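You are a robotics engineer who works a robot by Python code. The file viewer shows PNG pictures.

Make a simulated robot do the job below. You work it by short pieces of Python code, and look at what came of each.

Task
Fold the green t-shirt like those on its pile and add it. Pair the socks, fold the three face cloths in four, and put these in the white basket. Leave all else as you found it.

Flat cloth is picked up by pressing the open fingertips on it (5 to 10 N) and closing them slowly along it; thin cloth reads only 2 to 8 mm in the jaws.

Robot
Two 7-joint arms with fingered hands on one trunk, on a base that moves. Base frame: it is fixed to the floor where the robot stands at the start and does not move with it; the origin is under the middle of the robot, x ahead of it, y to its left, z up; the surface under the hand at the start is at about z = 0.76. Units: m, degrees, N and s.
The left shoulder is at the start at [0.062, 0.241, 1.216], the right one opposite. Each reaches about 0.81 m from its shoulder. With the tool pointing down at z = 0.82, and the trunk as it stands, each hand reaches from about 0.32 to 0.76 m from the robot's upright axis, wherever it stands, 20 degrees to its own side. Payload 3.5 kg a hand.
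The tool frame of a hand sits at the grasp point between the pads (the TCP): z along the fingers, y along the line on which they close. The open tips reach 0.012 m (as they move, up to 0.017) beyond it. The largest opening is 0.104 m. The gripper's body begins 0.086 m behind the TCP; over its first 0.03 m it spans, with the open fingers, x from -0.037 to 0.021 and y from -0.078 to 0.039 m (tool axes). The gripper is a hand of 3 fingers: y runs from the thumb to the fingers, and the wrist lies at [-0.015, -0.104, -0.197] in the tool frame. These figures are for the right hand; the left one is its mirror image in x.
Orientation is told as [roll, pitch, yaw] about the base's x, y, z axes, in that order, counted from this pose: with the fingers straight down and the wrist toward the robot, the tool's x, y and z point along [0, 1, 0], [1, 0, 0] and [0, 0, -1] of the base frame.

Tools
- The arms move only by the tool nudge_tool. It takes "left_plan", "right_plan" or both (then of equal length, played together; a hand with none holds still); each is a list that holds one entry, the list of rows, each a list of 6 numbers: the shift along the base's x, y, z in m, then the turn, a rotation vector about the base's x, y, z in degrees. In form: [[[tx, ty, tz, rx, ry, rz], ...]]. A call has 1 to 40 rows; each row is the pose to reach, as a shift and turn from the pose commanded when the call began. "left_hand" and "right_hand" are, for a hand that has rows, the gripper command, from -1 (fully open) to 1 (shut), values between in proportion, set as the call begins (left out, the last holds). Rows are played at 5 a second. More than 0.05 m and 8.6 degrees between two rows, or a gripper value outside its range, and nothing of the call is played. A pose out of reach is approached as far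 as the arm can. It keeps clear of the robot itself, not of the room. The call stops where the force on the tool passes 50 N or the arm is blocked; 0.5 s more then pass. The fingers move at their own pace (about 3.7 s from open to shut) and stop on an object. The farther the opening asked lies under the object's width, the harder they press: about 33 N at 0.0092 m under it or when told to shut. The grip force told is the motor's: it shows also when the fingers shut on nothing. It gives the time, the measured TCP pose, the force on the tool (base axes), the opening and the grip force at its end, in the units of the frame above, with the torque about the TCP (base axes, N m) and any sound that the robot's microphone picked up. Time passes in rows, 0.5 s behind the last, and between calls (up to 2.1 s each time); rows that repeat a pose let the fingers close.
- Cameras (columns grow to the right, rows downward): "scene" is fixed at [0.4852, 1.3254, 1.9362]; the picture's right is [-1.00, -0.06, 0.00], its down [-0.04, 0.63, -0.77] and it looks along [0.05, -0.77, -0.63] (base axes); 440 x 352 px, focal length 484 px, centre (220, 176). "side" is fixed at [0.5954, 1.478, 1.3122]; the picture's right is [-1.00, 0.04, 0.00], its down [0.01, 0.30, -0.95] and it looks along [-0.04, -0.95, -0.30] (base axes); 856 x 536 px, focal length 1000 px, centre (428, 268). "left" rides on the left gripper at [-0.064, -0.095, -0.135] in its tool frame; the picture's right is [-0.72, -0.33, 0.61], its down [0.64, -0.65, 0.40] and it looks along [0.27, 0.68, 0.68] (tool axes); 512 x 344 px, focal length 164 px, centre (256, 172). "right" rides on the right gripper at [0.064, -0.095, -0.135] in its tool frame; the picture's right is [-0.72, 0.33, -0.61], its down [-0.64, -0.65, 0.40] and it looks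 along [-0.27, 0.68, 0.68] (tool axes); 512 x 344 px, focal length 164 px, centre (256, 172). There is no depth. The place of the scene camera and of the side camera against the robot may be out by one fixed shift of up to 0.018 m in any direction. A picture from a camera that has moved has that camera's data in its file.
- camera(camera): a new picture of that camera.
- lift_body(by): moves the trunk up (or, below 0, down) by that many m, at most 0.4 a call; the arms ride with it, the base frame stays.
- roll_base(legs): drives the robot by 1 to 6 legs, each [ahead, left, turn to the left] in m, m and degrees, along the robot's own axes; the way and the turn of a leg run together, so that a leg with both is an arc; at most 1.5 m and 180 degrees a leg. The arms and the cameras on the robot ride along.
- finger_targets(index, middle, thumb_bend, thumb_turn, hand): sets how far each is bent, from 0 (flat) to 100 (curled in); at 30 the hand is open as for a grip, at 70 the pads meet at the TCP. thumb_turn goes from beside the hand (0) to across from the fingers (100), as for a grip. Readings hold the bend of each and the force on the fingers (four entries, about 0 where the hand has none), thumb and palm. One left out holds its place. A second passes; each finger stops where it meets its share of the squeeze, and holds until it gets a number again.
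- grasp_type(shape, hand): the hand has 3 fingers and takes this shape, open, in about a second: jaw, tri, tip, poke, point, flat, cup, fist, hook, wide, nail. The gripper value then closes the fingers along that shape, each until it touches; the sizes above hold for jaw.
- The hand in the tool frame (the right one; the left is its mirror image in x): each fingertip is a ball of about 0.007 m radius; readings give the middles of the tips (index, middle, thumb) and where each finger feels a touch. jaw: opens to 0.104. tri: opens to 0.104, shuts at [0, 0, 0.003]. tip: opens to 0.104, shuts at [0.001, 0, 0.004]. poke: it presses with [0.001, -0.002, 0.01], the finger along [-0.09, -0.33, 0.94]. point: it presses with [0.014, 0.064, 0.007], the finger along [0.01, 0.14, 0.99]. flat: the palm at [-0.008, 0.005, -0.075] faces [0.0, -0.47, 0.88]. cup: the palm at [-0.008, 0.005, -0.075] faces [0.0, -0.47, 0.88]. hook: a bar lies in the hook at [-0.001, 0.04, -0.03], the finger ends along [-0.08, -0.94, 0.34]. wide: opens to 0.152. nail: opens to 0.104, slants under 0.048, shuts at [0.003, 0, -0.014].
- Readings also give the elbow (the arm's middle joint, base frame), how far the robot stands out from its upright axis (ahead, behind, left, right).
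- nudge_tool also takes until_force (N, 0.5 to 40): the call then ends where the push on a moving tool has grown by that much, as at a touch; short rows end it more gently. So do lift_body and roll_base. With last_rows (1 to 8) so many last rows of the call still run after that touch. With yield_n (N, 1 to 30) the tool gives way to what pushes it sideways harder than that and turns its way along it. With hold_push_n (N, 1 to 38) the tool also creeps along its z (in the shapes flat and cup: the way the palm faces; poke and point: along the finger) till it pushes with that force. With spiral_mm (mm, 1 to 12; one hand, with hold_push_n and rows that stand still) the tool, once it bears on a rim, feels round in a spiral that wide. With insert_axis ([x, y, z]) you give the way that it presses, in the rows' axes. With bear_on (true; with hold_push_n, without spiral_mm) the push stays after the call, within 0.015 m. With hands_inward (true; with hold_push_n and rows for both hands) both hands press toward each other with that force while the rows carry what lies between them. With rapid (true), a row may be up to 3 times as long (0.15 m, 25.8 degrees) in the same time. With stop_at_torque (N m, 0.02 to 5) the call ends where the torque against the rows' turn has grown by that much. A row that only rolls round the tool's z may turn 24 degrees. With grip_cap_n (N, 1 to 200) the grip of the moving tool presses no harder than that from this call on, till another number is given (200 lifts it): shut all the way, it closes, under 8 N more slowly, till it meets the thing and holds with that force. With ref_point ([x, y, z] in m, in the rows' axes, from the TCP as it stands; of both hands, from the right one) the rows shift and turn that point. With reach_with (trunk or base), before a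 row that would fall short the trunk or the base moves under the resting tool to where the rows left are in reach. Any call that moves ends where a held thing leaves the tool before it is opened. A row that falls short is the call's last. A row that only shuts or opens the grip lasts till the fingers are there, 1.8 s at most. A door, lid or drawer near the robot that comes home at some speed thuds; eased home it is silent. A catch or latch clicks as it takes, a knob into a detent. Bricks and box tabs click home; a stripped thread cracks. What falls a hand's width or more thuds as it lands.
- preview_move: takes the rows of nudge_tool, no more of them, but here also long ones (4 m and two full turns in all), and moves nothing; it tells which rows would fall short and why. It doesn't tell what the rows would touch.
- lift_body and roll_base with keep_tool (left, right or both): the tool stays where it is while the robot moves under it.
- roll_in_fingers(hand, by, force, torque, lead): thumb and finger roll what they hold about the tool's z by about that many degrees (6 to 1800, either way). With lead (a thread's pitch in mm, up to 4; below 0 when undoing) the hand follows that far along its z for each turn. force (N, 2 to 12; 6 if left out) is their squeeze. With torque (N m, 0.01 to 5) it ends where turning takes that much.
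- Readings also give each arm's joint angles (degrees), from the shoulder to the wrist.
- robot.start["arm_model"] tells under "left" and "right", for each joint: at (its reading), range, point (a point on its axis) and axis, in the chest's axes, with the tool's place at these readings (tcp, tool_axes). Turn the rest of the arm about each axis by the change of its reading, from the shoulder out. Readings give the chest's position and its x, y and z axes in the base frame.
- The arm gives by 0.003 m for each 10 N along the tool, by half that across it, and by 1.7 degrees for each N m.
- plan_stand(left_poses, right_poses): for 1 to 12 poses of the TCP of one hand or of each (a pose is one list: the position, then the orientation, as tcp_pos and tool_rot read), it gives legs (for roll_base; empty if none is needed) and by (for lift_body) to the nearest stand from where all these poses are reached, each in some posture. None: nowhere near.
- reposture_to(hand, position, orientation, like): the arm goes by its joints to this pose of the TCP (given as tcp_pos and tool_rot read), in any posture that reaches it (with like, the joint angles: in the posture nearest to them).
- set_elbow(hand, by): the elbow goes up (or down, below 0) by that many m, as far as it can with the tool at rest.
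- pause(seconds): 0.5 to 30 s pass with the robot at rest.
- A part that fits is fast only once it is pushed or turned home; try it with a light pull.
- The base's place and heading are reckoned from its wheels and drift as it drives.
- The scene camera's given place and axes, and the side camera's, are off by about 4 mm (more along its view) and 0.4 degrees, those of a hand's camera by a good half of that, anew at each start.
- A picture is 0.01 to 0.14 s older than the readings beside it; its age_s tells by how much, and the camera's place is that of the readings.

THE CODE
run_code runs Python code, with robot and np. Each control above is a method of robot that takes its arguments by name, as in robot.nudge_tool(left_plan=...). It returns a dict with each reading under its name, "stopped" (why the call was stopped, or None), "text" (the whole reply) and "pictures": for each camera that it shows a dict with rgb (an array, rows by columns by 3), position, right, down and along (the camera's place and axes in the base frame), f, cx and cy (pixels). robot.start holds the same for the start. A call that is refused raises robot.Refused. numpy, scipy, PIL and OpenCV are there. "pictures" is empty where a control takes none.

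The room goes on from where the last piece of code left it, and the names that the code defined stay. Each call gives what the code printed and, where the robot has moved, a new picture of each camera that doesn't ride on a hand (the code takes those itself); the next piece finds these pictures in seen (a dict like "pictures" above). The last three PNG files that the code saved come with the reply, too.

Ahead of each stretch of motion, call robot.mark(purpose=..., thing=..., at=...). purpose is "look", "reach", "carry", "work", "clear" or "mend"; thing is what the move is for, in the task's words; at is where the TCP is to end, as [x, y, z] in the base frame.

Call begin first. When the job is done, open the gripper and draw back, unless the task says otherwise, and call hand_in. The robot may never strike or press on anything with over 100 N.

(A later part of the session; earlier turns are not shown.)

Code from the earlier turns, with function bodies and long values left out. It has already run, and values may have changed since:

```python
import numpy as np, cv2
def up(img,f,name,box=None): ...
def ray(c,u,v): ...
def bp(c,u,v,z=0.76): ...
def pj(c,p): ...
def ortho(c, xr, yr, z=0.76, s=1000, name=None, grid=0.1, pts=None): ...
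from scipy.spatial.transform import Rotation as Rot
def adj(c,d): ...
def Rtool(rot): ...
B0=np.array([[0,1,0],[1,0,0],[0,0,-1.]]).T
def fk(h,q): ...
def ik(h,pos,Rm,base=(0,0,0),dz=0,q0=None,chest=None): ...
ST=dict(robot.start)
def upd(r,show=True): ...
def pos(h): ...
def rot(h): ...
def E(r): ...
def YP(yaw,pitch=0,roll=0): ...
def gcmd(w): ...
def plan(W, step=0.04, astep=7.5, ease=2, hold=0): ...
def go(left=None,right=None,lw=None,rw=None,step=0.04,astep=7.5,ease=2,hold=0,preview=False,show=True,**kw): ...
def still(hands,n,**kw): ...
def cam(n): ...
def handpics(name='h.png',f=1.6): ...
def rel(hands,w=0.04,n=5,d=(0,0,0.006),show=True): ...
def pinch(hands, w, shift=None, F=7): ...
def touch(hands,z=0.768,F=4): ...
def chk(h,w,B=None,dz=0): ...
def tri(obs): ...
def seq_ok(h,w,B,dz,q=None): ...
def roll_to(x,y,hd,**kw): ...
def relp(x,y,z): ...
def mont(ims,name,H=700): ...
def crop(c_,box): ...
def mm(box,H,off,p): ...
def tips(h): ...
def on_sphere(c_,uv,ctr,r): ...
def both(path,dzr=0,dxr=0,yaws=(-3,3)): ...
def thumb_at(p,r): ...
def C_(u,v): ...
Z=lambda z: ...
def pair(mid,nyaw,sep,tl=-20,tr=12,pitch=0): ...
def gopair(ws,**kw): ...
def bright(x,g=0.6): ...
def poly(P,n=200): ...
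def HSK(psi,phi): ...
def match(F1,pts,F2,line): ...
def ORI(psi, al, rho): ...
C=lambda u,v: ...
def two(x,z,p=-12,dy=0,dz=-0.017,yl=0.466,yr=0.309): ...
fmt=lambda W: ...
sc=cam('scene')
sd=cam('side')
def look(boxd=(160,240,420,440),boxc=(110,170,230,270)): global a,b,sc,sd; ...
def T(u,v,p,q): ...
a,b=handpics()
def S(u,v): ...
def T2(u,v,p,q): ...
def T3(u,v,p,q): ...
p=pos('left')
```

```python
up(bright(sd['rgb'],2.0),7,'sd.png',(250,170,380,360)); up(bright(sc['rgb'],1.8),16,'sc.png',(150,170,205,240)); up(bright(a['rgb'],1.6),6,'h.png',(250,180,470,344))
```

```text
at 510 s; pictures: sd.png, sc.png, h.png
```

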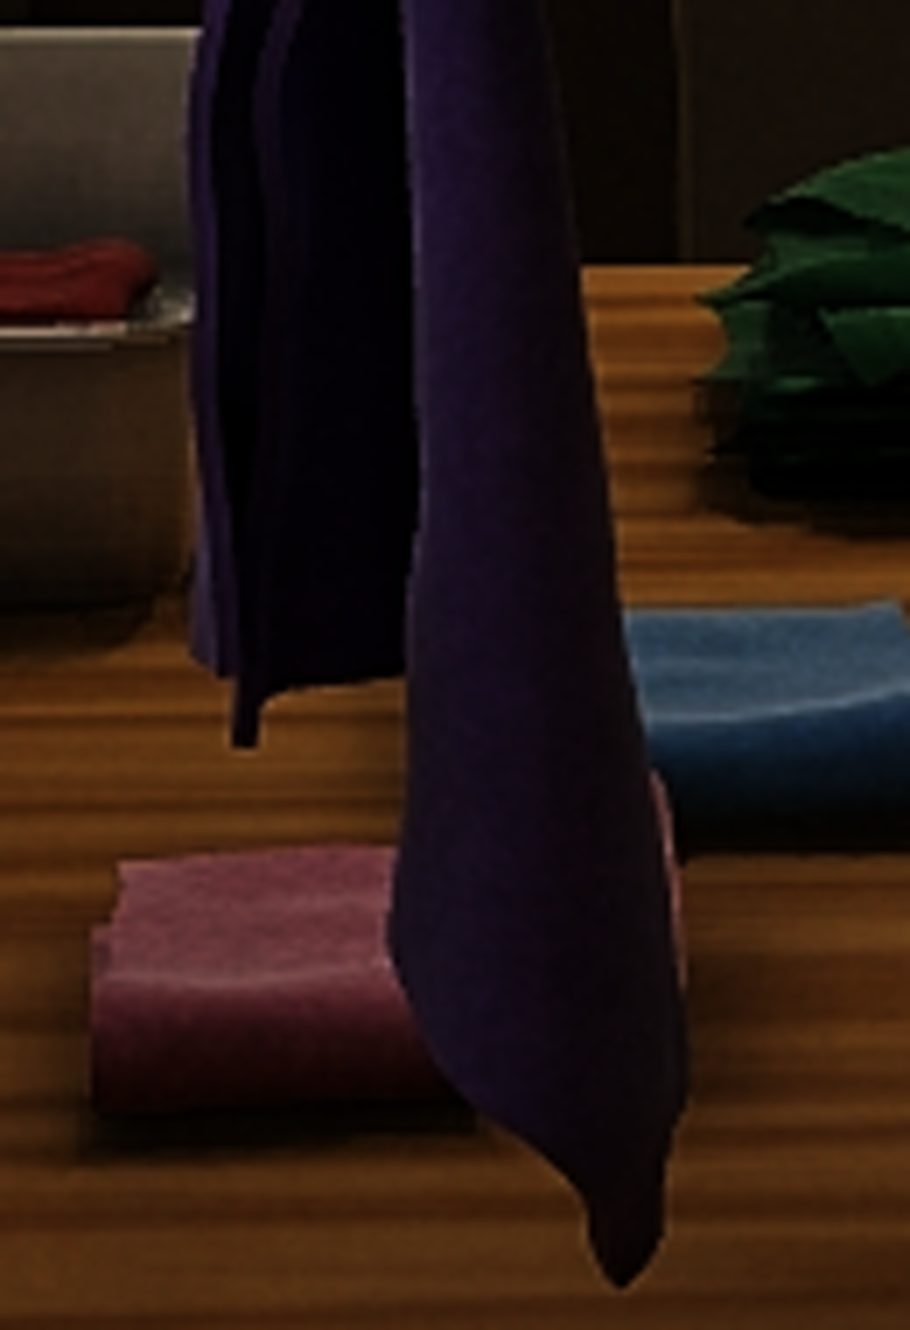

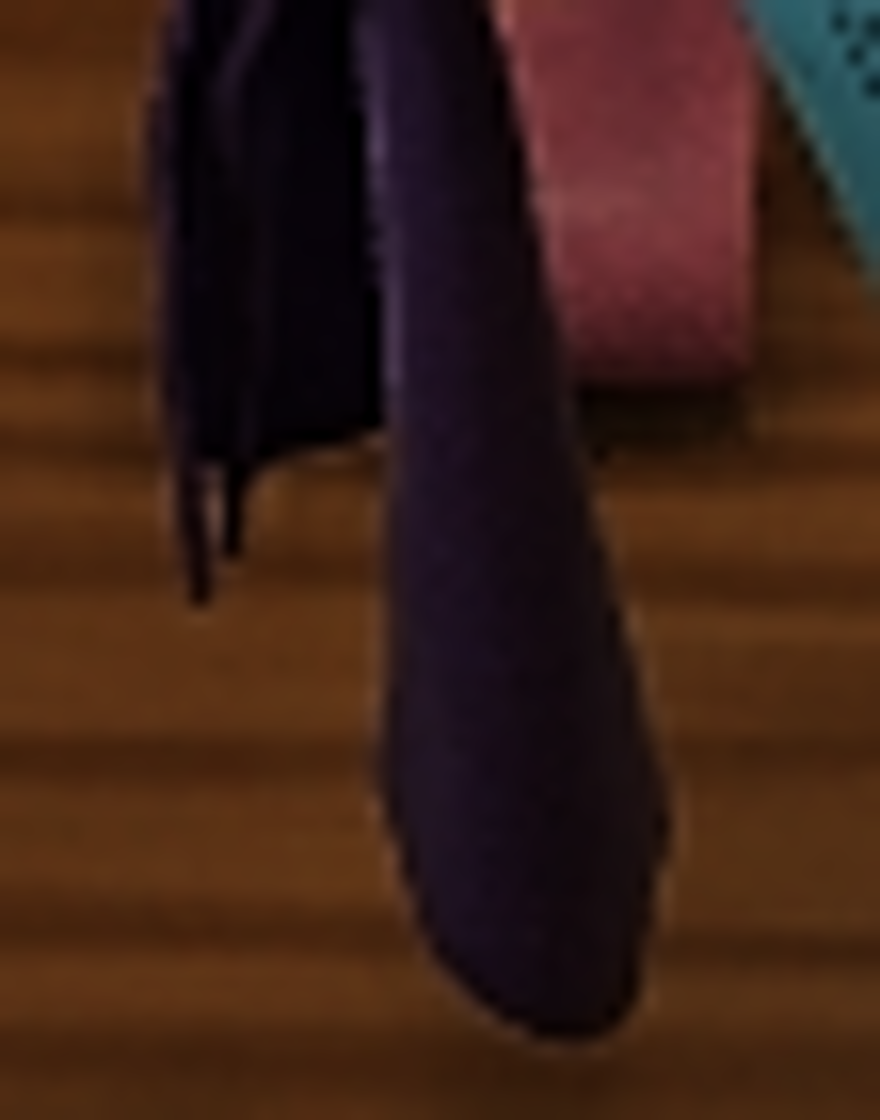

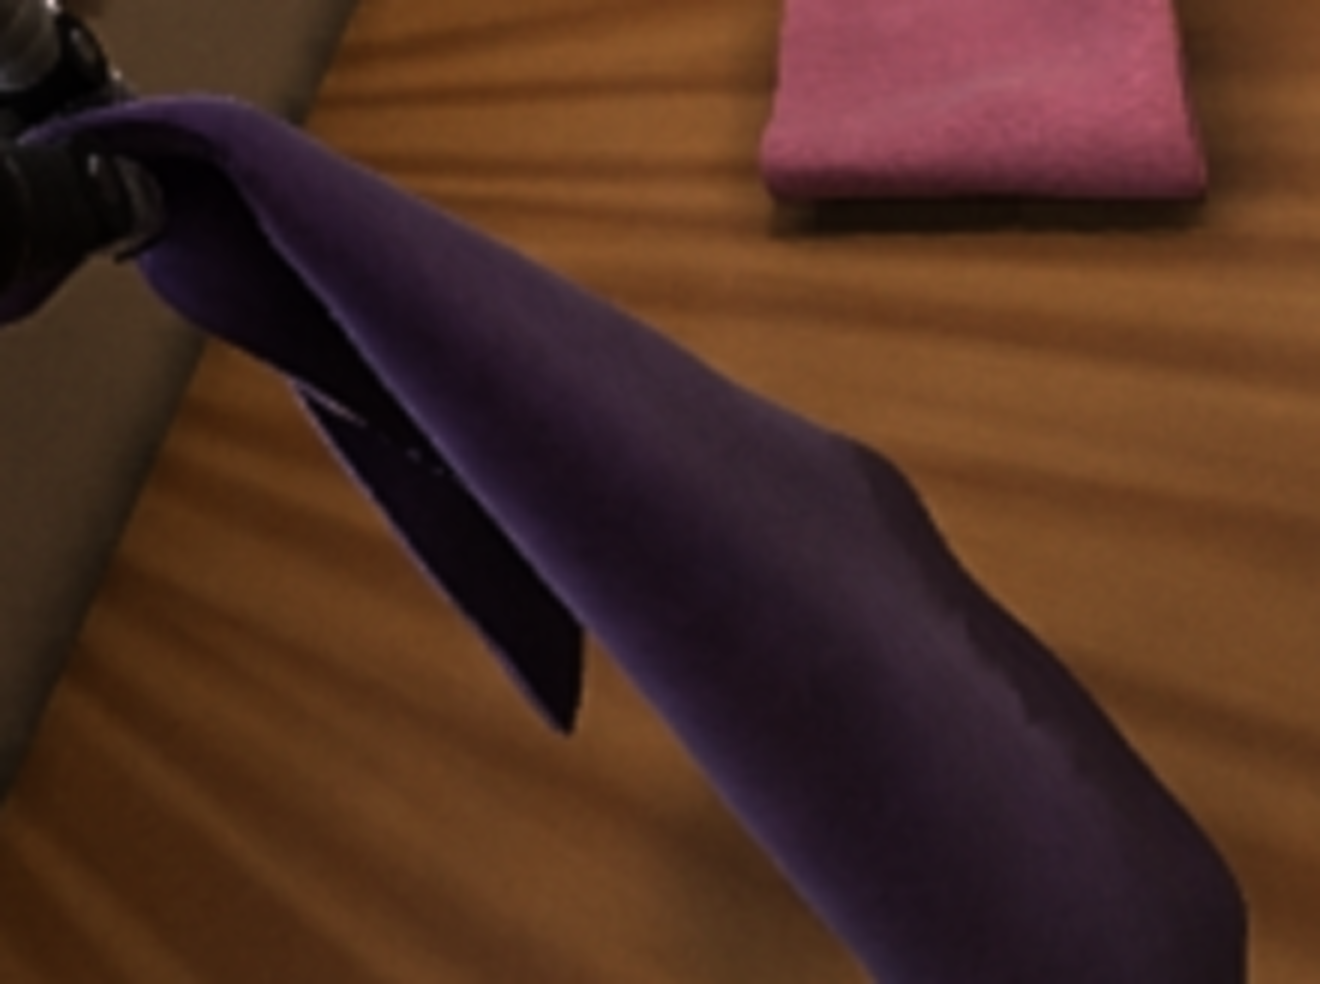

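```python
sA=(150+200/16,170+603/16); sB=(150+233/16,170+558/16); dA=(250+222/7,170+678/7); dB=(250+245/7,170+748/7); lA=(250+570/6,180+735/6)
for s_,d_ in [(sA,dA),(sB,dB),(sA,dB),(sB,dA)]:
    print(tri([(sc,s_),(sd,d_)]), tri([(sc,s_),(sd,d_),(a,lA)]))
print('bottom',tri([(sd,(250+622/7,170+1288/7)),(b,(916/1.6-512,262/1.6))]))
```

```text
(array([0.7276, 0.2633, 0.9485]), [np.float64(0.2), np.float64(0.4)]) (array([0.7286, 0.2598, 0.947 ]), [np.float64(0.4), np.float64(0.9), np.float64(1.4)])
(array([0.7288, 0.2229, 0.9225]), [np.float64(0.3), np.float64(0.8)]) (array([0.7266, 0.2552, 0.9415]), [np.float64(2.9), np.float64(7.1), np.float64(5.0)])
(array([0.729 , 0.2438, 0.9296]), [np.float64(1.2), np.float64(2.7)]) (array([0.7292, 0.2573, 0.9383]), [np.float64(1.1), np.float64(5.6), np.float64(4.1)])
(array([0.7273, 0.2433, 0.9419]), [np.float64(0.7), np.float64(1.6)]) (array([0.7261, 0.2577, 0.9501]), [np.float64(1.6), np.float64(3.0), np.float64(1.9)])
bottom (array([0.6541, 0.2438, 0.8198]), [np.float64(4.4), np.float64(5.0)])
at 510 s; pictures: none, as the robot has not moved
```

```python
print('cone low',tri([(sc,(150+560/16,170+1040/16)),(sd,(250+520/7,170+1130/7))]))
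def HSR(psi,phi): return YP(-90+psi,0,(90-phi))
PL=pos('left'); cA=np.array([0.728,0.26,0.947])
for yl,pl in [(45,-25),(55,-25),(55,-10),(70,-10),(70,-25)]:
    P=np.array([0.70,0.18,1.15]); c=P+Rot.from_euler('z',yl+45,degrees=True).apply(cA-PL)
    chk('left',[(P,YP(0,pl)),(P,YP(yl,pl))],dz=0)
    chk('right',[(c+[0,0,0.01],HSR(yl-45+10,45)),(c+[0,0,0.01],HSR(yl-45+10,15))],dz=0)
print([j['range'] for j in robot.start['arm_model']['left']['joints']] if 'joints' in robot.start['arm_model']['left'] else robot.start['arm_model']['left'].keys())
```

```text
cone low (array([0.6669, 0.3001, 0.8739]), [np.float64(2.4), np.float64(5.9)])
left [0.7  0.18 1.15] [  0. -25.   0.] [ 84.  -3. -61.  88.  12. -98.  62.] 0.0 [0.47 0.44 1.16]
left [0.7  0.18 1.15] [  0. -25.  45.] [ 107.  -23.  -90.   47.   39. -111.  100.] 13.8 [0.43 0.33 1.26]
right [0.67  0.189 0.957] [ 45.   0. -80.] [  40.   -8.  -47.   91.  -38. -107.  126.] 0.0 [0.35 0.06 0.98]
right [0.67  0.189 0.957] [ 75.   0. -80.] [ 33.   0. -59.  91. -55. -92. 157.] 0.0 [0.32 0.02 0.95]
left [0.7  0.18 1.15] [  0. -25.   0.] [ 84.  -3. -61.  88.  12. -98.  62.] 0.0 [0.47 0.44 1.16]
left [0.7  0.18 1.15] [ -0. -25.  55.] [ 107.  -23.  -90.   46.   40. -115.  105.] 34.1 [0.43 0.33 1.26]
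right [0.669 0.183 0.957] [ 45.   0. -70.] [ 35.  -4. -44. 100. -35. -99. 116.] 0.0 [0.33 0.04 0.96]
right [0.669 0.183 0.957] [ 75.   0. -70.] [ 27.   5. -53. 100. -53. -79. 150.] 0.0 [ 0.29 -0.01  0.94]
left [0.7  0.18 1.15] [  0. -10.   0.] [ 92.  -5. -60.  74.  30. -98.  60.] 0.0 [0.47 0.43 1.2 ]
left [0.7  0.18 1.15] [ -0. -10.  55.] [ 111.  -23.  -90.   37.   57. -109.  104.] 25.7 [0.43 0.33 1.28]
right [0.669 0.183 0.957] [ 45.   0. -70.] [ 35.  -4. -44. 100. -35. -99. 116.] 0.0 [0.33 0.04 0.96]
right [0.669 0.183 0.957] [ 75.   0. -70.] [ 27.   5. -53. 100. -53. -79. 150.] 0.0 [ 0.29 -0.01  0.94]
left [0.7  0.18 1.15] [  0. -10.   0.] [ 92.  -5. -60.  74.  30. -98.  60.] 0.0 [0.47 0.43 1.2 ]
left [0.7  0.18 1.15] [  0. -10.  70.] [ 111.  -23.  -90.   36.   60. -113.  115.] 49.0 [0.43 0.33 1.28]
right [0.669 0.175 0.957] [ 45.   0. -55.] [ 28.  -1. -35. 109. -27. -86.  99.] 0.0 [0.3  0.02 0.94]
right [0.669 0.175 0.957] [ 75.   0. -55.] [ 14.   5. -35. 108. -45. -51. 131.] 0.0 [ 0.23 -0.01  0.92]
left [0.7  0.18 1.15] [  0. -25.   0.] [ 84.  -3. -61.  88.  12. -98.  62.] 0.0 [0.47 0.44 1.16]
left [0.7  0.18 1.15] [  0. -25.  70.] [ 112.  -23.  -99.   43.   57. -115.  117.] 64.5 [0.43 0.33 1.28]
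right [0.669 0.175 0.957] [ 45.   0. -55.] [ 28.  -1. -35. 109. -27. -86.  99.] 0.0 [0.3  0.02 0.94]
right [0.669 0.175 0.957] [ 75.   0. -55.] [ 14.   5. -35. 108. -45. -51. 131.] 0.0 [ 0.23 -0.01  0.92]
dict_keys(['at', 'range', 'point', 'axis', 'slides', 'tcp', 'tool_axes'])
at 510 s; pictures: none, as the robot has not moved
```

```python
print(robot.start['arm_model']['left']['range'])
B=tuple(ST['robot x, y, heading'])
for x in (0.62,0.70):
  for y in (0.16,0.22,0.28):
    for yl in (35,50,65):
        P=np.array([x,y,1.115]); c=P+Rot.from_euler('z',yl+45,degrees=True).apply(cA-PL)+[0,0,0.01]
        q,e,el=ik('left',P,YP(yl,-20).as_matrix()@B0,B,0,q0=np.array([92,-5,-60,74,30,-98,90.]))
        q2,e2,el2=ik('right',c,HSR(yl-45,25).as_matrix()@B0,B,0,q0=np.array([35,-4,-44,100,-35,-99,116.]))
        print(x,y,yl,'L',q,e,'R',q2,e2,el2)
```

```text
[[-66.0, 170.0], [-23.0, 147.0], [-147.0, 147.0], [2.0, 144.0], [-164.0, 164.0], [-115.0, 115.0], [-172.0, 172.0]]
0.62 0.16 35 L [ 110.  -19.  -95.   70.   54. -115.  113.] 0.0 R [  26.  -10.  -57.   87.  -63. -113.  155.] 0.0 [0.28 0.07 0.95]
0.62 0.16 50 L [ 115.  -23. -101.   61.   67. -115.  122.] 16.0 R [  21.    1.  -58.  103.  -60. -101.  148.] 0.0 [0.26 0.02 0.93]
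0.62 0.16 65 L [ 118.  -23. -105.   58.   79. -115.  131.] 42.7 R [ 17.  11. -55. 114. -52. -87. 142.] 0.0 [ 0.24 -0.04  0.92]
0.62 0.22 35 L [ 113.   -7.  -97.   87.   59. -115.  119.] 0.0 R [  30.  -20.  -59.   72.  -62. -114.  161.] 0.0 [0.29 0.12 0.97]
0.62 0.22 50 L [ 119.  -16. -106.   72.   74. -115.  126.] 0.0 R [  25.   -9.  -62.   91.  -61. -104.  151.] 0.0 [0.27 0.07 0.94]
0.62 0.22 65 L [ 121.  -23. -115.   57.   88. -115.  130.] 7.5 R [ 21.   2. -61. 105. -55. -91. 144.] 0.0 [0.25 0.01 0.93]
0.62 0.28 35 L [ 114.    5.  -98.  100.   59. -115.  121.] 0.0 R [  37.  -23.  -68.   64.  -50. -115.  169.] 21.6 [0.31 0.14 0.99]
0.62 0.28 50 L [ 120.   -4. -106.   87.   74. -115.  130.] 0.0 R [  28.  -19.  -64.   76.  -61. -105.  157.] 0.0 [0.28 0.12 0.96]
0.62 0.28 65 L [ 123.  -13. -115.   72.   88. -115.  135.] 0.0 R [ 24.  -7. -65.  94. -57. -94. 147.] 0.0 [0.27 0.06 0.94]
0.7 0.16 35 L [ 104.  -23.  -90.   47.   40. -104.   97.] 3.0 R [  37.  -14.  -50.   69.  -57. -104.  160.] 0.0 [0.33 0.09 0.98]
0.7 0.16 50 L [ 104.  -23.  -90.   46.   42. -110.  106.] 31.7 R [ 30.  -3. -51.  88. -54. -93. 150.] 0.0 [0.3  0.04 0.95]
0.7 0.16 65 L [ 105.  -23.  -90.   44.   47. -114.  115.] 59.5 R [ 25.   7. -48. 101. -46. -79. 141.] 0.0 [ 0.28 -0.02  0.93]
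0.7 0.22 35 L [  94.  -11.  -75.   66.   22. -114.   90.] 0.0 R [  46.  -23.  -58.   51.  -47. -107.  170.] 0.0 [0.35 0.14 1.02]
0.7 0.22 50 L [ 100.  -21.  -82.   44.   30. -115.   98.] 0.0 R [ 34. -12. -55.  76. -55. -95. 154.] 0.0 [0.32 0.09 0.97]
0.7 0.22 65 L [ 106.  -23.  -96.   38.   51. -115.  111.] 24.8 R [ 29.  -1. -53.  92. -50. -82. 145.] 0.0 [0.3  0.03 0.94]
0.7 0.28 35 L [  97.    2.  -80.   81.   30. -115.   95.] 0.0 R [  51.  -23.  -69.   52.  -33. -108.  172.] 31.4 [0.36 0.14 1.03]
0.7 0.28 50 L [ 106.   -6.  -94.   65.   48. -115.  109.] 0.0 R [ 39. -23. -57.  59. -55. -95. 161.] 0.0 [0.33 0.14 1.  ]
0.7 0.28 65 L [ 109.  -19. -104.   40.   60. -115.  111.] 0.0 R [ 33. -11. -57.  80. -52. -84. 149.] 0.0 [0.31 0.08 0.96]
at 510 s; pictures: none, as the robot has not moved
```

```python
for (x,y,yl) in [(0.76,0.20,0),(0.76,0.20,15),(0.74,0.22,20)]:
    P=np.array([x,y,1.15]); c=P+Rot.from_euler('z',yl+45,degrees=True).apply(cA-PL)
    psi=yl-45; d=np.array([np.cos(np.radians(psi)),np.sin(np.radians(psi)),0])
    print(x,y,yl,c)
    chk('left',[(P,YP(yl,-25))])
    chk('right',[((0.63,0.15,1.02),HSK(psi,50)),(c-0.05*d+[0,0,0.02],HSK(psi,15)),(c+0.014*d+[0,0,0.012],HSK(psi,15)),((0.72,0.13,1.05),YP(95,-5)),((0.62,0.13,0.88),YP(95,-5)),((0.80,0.13,0.79),YP(95,-5))])
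```

```text
0.76 0.2 0 [0.74486791 0.22729432 0.9474    ]
left [0.76 0.2  1.15] [  0. -25.   0.] [ 86.  -1. -60.  76.  14. -86.  58.] 0.0 [0.47 0.45 1.17]
right [0.63 0.15 1.02] [-40.   0.  45.] [ 60.  20. -58. 118.  14. -98.   4.] 0.0 [ 0.41 -0.08  1.05]
right [0.71  0.263 0.967] [-75.   0.  45.] [ 65.  -5. -86.  74. -20. -85.  11.] 0.0 [0.42 0.05 1.06]
right [0.755 0.217 0.959] [-75.   0.  45.] [ 67.   0. -85.  70. -19. -76.  12.] 0.0 [0.43 0.03 1.07]
right [0.72 0.13 1.05] [ 0. -5. 95.] [  87.    2.  -18.   26.   61. -101.  -79.] 0.0 [ 0.47 -0.01  1.19]
right [0.62 0.13 0.88] [ 0. -5. 95.] [ 46.  10. -17.  73.  61. -99. -71.] 0.0 [ 0.38 -0.04  1.  ]
right [0.8  0.13 0.79] [ 0. -5. 95.] [  70.   -1.  -11.   11.   53.  -64. -105.] 80.3 [0.45 0.01 1.1 ]
0.76 0.2 15 [0.73831924 0.22244782 0.9474    ]
left [0.76 0.2  1.15] [ -0. -25.  15.] [ 91.  -9. -65.  64.  11. -94.  70.] 0.0 [0.46 0.41 1.2 ]
right [0.63 0.15 1.02] [-40.   0.  60.] [ 57.  26. -53. 122.  24. -86.  -8.] 0.0 [ 0.39 -0.12  1.05]
right [0.695 0.247 0.967] [-75.   0.  60.] [ 57.   9. -80.  93. -25. -72.   0.] 0.0 [ 0.41 -0.02  1.03]
right [0.75  0.215 0.959] [-75.   0.  60.] [ 60.  11. -77.  84. -22. -61.   2.] 0.0 [ 0.41 -0.03  1.04]
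right [0.72 0.13 1.05] [ 0. -5. 95.] [  87.    2.  -15.   26.   58. -102.  -80.] 0.0 [ 0.47 -0.    1.19]
right [0.62 0.13 0.88] [ 0. -5. 95.] [  46.    8.  -14.   73.   58. -100.  -72.] 0.0 [ 0.38 -0.04  1.  ]
right [0.8  0.13 0.79] [ 0. -5. 95.] [  70.   -1.  -10.   11.   52.  -64. -105.] 80.3 [0.45 0.01 1.1 ]
0.74 0.22 20 [0.71644528 0.24047279 0.9474    ]
left [0.74 0.22 1.15] [  0. -25.  20.] [  89.   -7.  -65.   71.    9. -103.   72.] 0.0 [0.47 0.42 1.19]
right [0.63 0.15 1.02] [-40.   0.  65.] [ 56.  28. -51. 122.  28. -82. -13.] 0.0 [ 0.39 -0.13  1.05]
right [0.671 0.262 0.967] [-75.   0.  65.] [ 54.  10. -78.  99. -26. -70.  -4.] 0.0 [ 0.39 -0.03  1.01]
right [0.729 0.235 0.959] [-75.   0.  65.] [ 57.  12. -76.  89. -23. -59.  -2.] 0.0 [ 0.4  -0.04  1.03]
right [0.72 0.13 1.05] [ 0. -5. 95.] [  87.    2.  -14.   26.   57. -102.  -80.] 0.0 [ 0.47 -0.    1.19]
right [0.62 0.13 0.88] [ 0. -5. 95.] [  46.    7.  -13.   73.   57. -101.  -72.] 0.0 [ 0.38 -0.03  1.  ]
right [0.8  0.13 0.79] [ 0. -5. 95.] [  70.   -1.  -10.   11.   51.  -64. -105.] 80.3 [0.45 0.01 1.1 ]
at 510 s; pictures: none, as the robot has not moved
```

```python
robot.mark(purpose='mend',thing='purple face cloth',at=[0.75,0.22,0.96])
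L=[((0.745,0.215,1.15),YP(-17,-25)),((0.76,0.20,1.15),YP(10,-25))]
Rr=[((0.61,0.09,1.03),HSK(-50,58)),((0.62,0.22,0.985),HSK(-35,20))]
go(left=L,right=Rr,preview=True,astep=5)
go(left=L,right=Rr,rw=0.026,step=0.025,astep=5,hold=2)
look((200,40,480,440),(130,130,240,280))
up(bright(sd['rgb'],1.6),3,'sd.png',(190,60,480,380))
```

```text
19 rows every row is in reach
left fingertips at the last pose, as now bent (base frame): [[0.765, 0.195, 1.147], [0.763, 0.21, 1.147], [0.752, 0.198, 1.141]]
right fingertips at the last pose, as now bent (base frame): [[0.635, 0.239, 0.978], [0.64, 0.235, 0.994], [0.608, 0.198, 0.984]]
t 514.2 stopped: None base [0.1076, 0.2403, -0.4]
  left [0.76, 0.2002, 1.1503] [-0.1, -25.1, 10.0] F [1.5, -0.3, 0.1] w 0.0 g 33.0 el [0.461, 0.424, 1.2061]
  right [0.6198, 0.2199, 0.985] [-70.0, 0.2, 55.1] F [-3.4, -2.1, 3.4] w 0.0255 g 0.1 el [0.403, -0.041, 1.037]
   ["left joints allow a turn about the tool's z of: [100.0, -30.0]", "right joints allow a turn about the tool's z of: [100.0, -140.0]"]
at 515 s; pictures: scene, side, sc.png, h.png, sd.png
```

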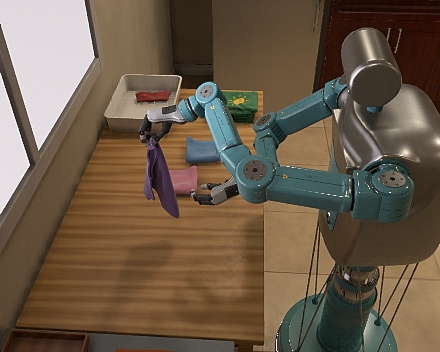

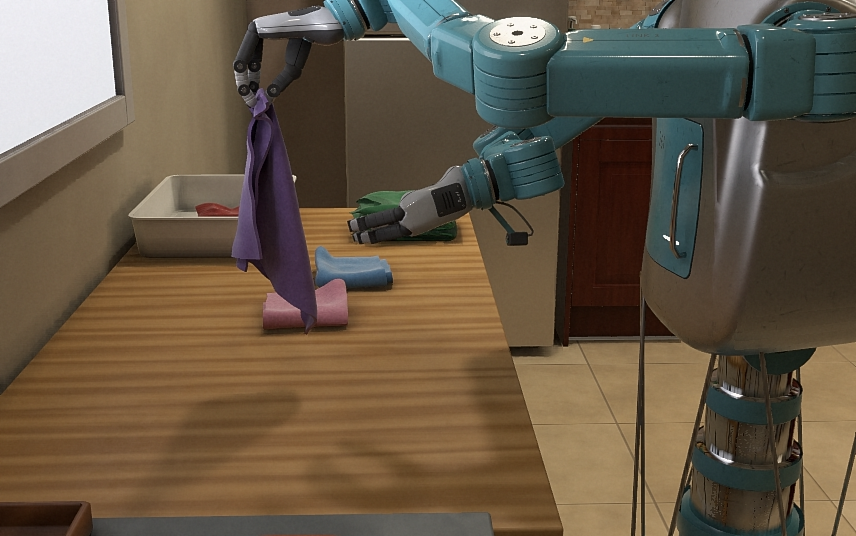

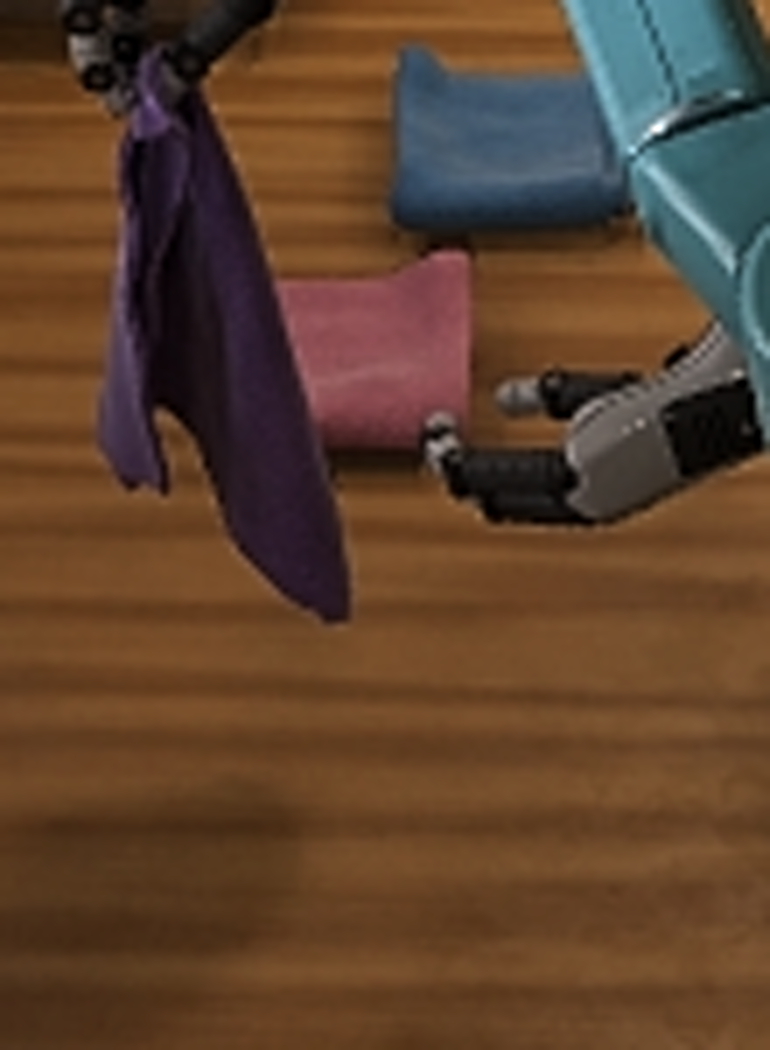

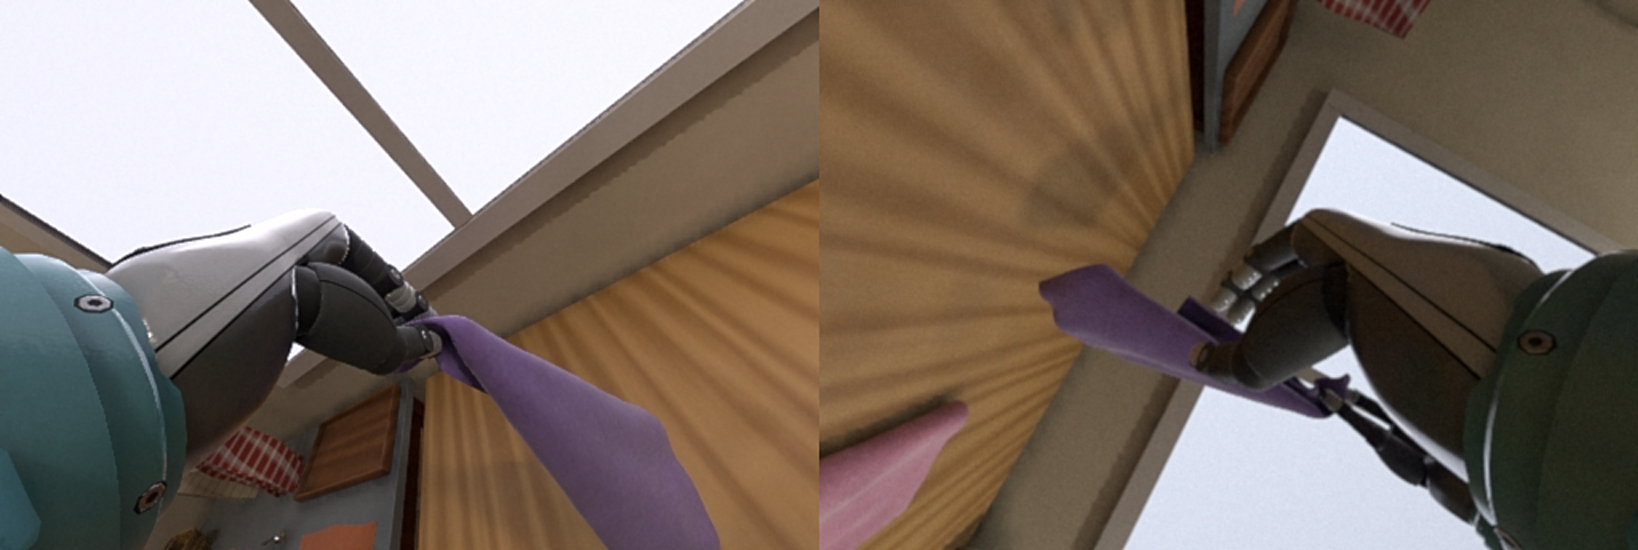

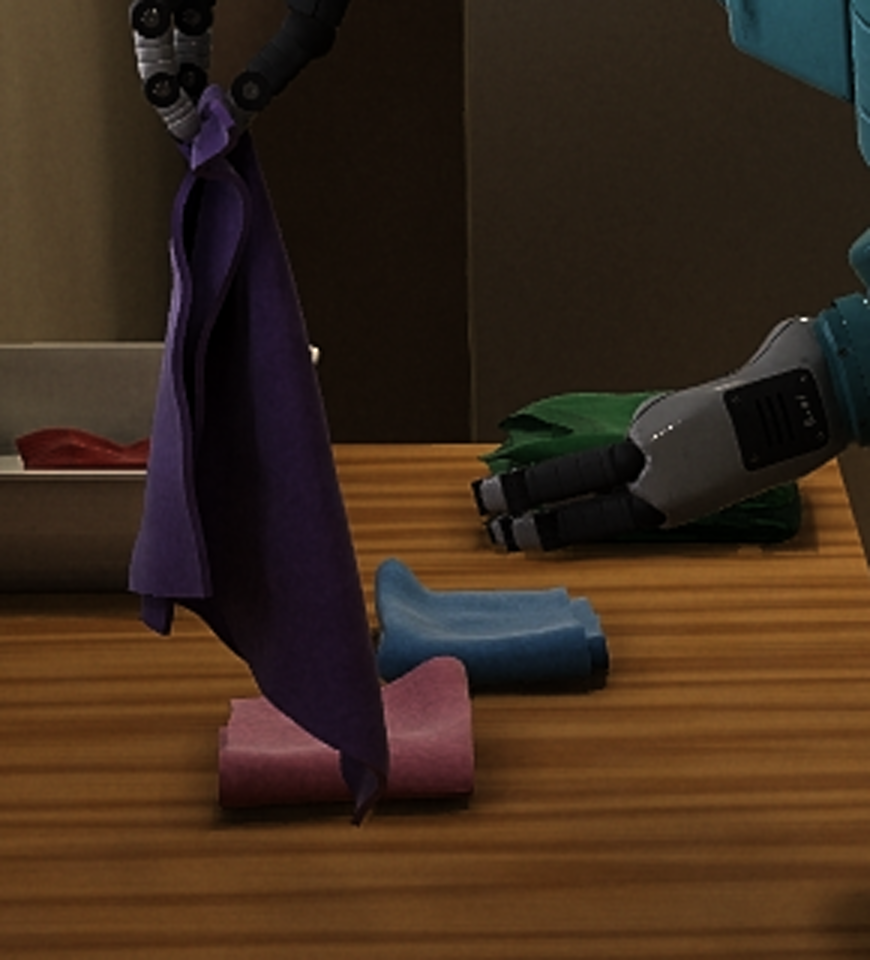

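```python
sc=cam('scene'); sd=cam('side'); b=cam('right')
up(bright(sd['rgb'],1.9),7,'sd.png',(210,180,340,345)); up(bright(sc['rgb'],1.7),16,'sc.png',(135,165,195,228)); up(bright(b['rgb'],2.0),7,'h.png',(125,140,290,260))
def D(u,v): return (190+u/3,60+v/3)
def C(u,v): return (130+u/7,130+v/7)
print('A',tri([(sd,D(210,598)),(sc,C(166,492))]), tri([(sd,D(210,598)),(sc,C(166,492)),(b,(1190/1.6-512,297/1.6))]))
print('B',tri([(sd,D(168,635)),(sc,C(128,491))]))
print('Afar',tri([(sd,D(130,588)),(sc,C(99,440))]))
print('cone',tri([(sd,D(345,752)),(sc,C(335,624))]), tri([(sc,C(335,624)),(b,(1100/1.6-512,264/1.6))]))
```

```text
A (array([0.7585, 0.2334, 0.9498]), [np.float64(0.8), np.float64(0.3)]) (array([0.7592, 0.2294, 0.9478]), [np.float64(0.9), np.float64(0.5), np.float64(0.4)])
B (array([0.7816, 0.2071, 0.9254]), [np.float64(1.2), np.float64(0.5)])
Afar (array([0.7975, 0.1924, 0.9424]), [np.float64(0.2), np.float64(0.1)])
cone (array([0.6955, 0.2395, 0.8802]), [np.float64(5.2), np.float64(2.2)]) (array([0.6931, 0.2188, 0.8627]), [np.float64(0.9), np.float64(2.0)])
at 517 s; pictures: sd.png, sc.png, h.png
```

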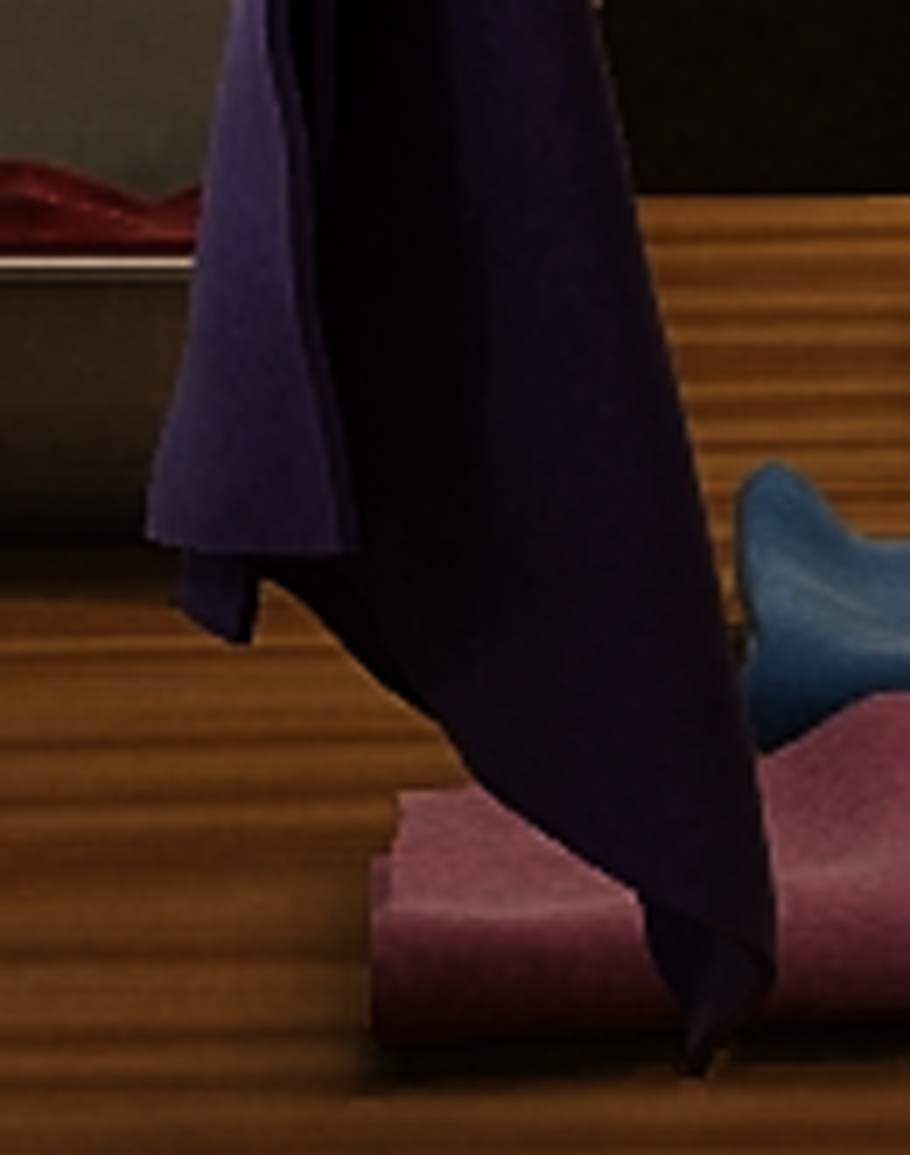

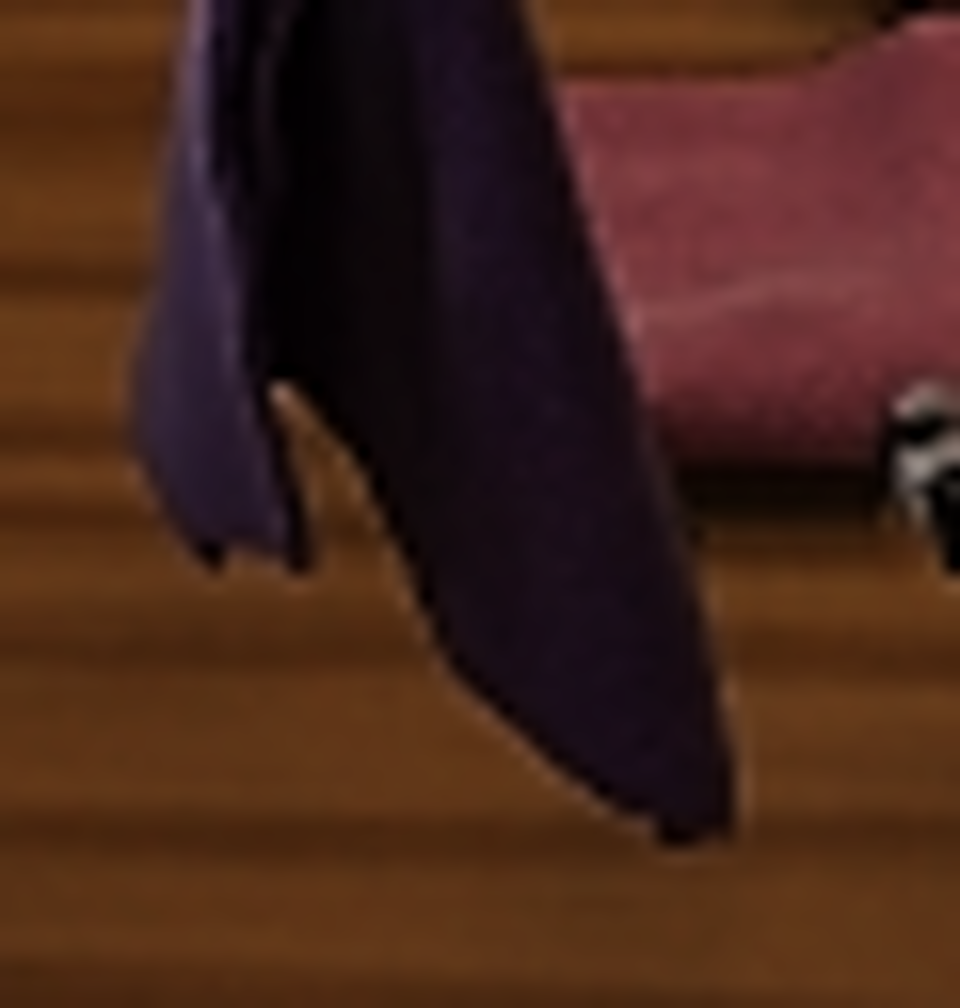

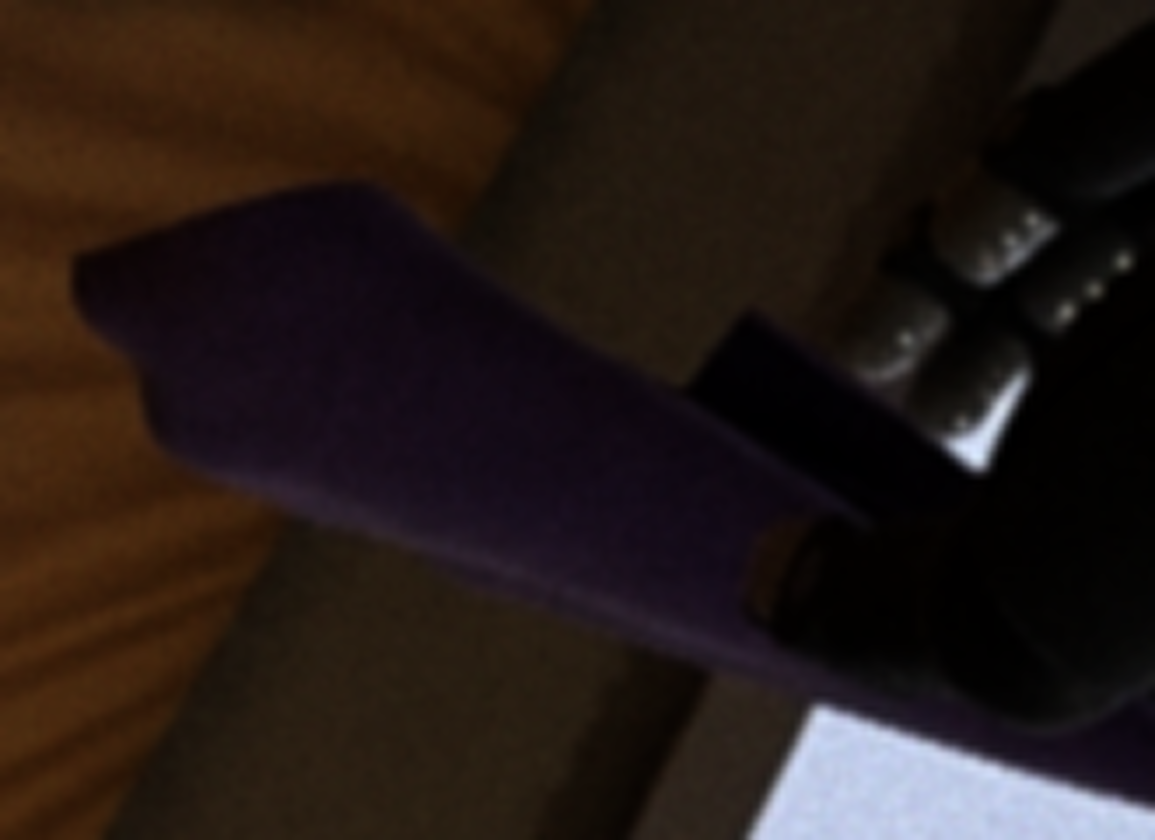

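```python
robot.mark(purpose='mend',thing='purple face cloth',at=[0.767,0.221,0.963])
Rr=[((0.675,0.275,0.975),HSK(-43,12)),((0.725,0.262,0.968),HSK(-45,10)),((0.7675,0.221,0.963),HSK(-45,10))]
go(right=Rr,preview=True,step=0.018)
go(right=Rr,step=0.018)
print(tips('right').round(4))
sc=cam('scene'); sd=cam('side'); b=cam('right')
up(bright(sd['rgb'],1.9),7,'sd.png',(210,180,340,345)); up(bright(sc['rgb'],1.7),16,'sc.png',(135,165,195,228)); up(bright(b['rgb'],2.0),7,'h.png',(160,140,325,260))
```

```text
13 rows every row is in reach
right fingertips at the last pose, as now bent (base frame): [[0.784, 0.233, 0.956], [0.786, 0.231, 0.973], [0.755, 0.204, 0.962]]
t 520.0 stopped: None base [0.1076, 0.2403, -0.4]
  left [0.7603, 0.2004, 1.1499] [-0.1, -25.1, 10.0] F [0.9, -0.3, -1.1] w 0.0 g 33.2 el [0.46, 0.425, 1.207]
  right [0.7678, 0.2209, 0.9628] [-80.0, -0.2, 45.0] F [-3.0, -0.5, 1.9] w 0.0255 g 0.0 el [0.421, 0.045, 1.067]
   ["right joints allow a turn about the tool's z of: [40.0, -60.0]"]
[[0.7844 0.2332 0.9563]
 [0.7862 0.2313 0.9736]
 [0.7553 0.204  0.9622]]
at 520 s; pictures: scene, side, sd.png, sc.png, h.png
```

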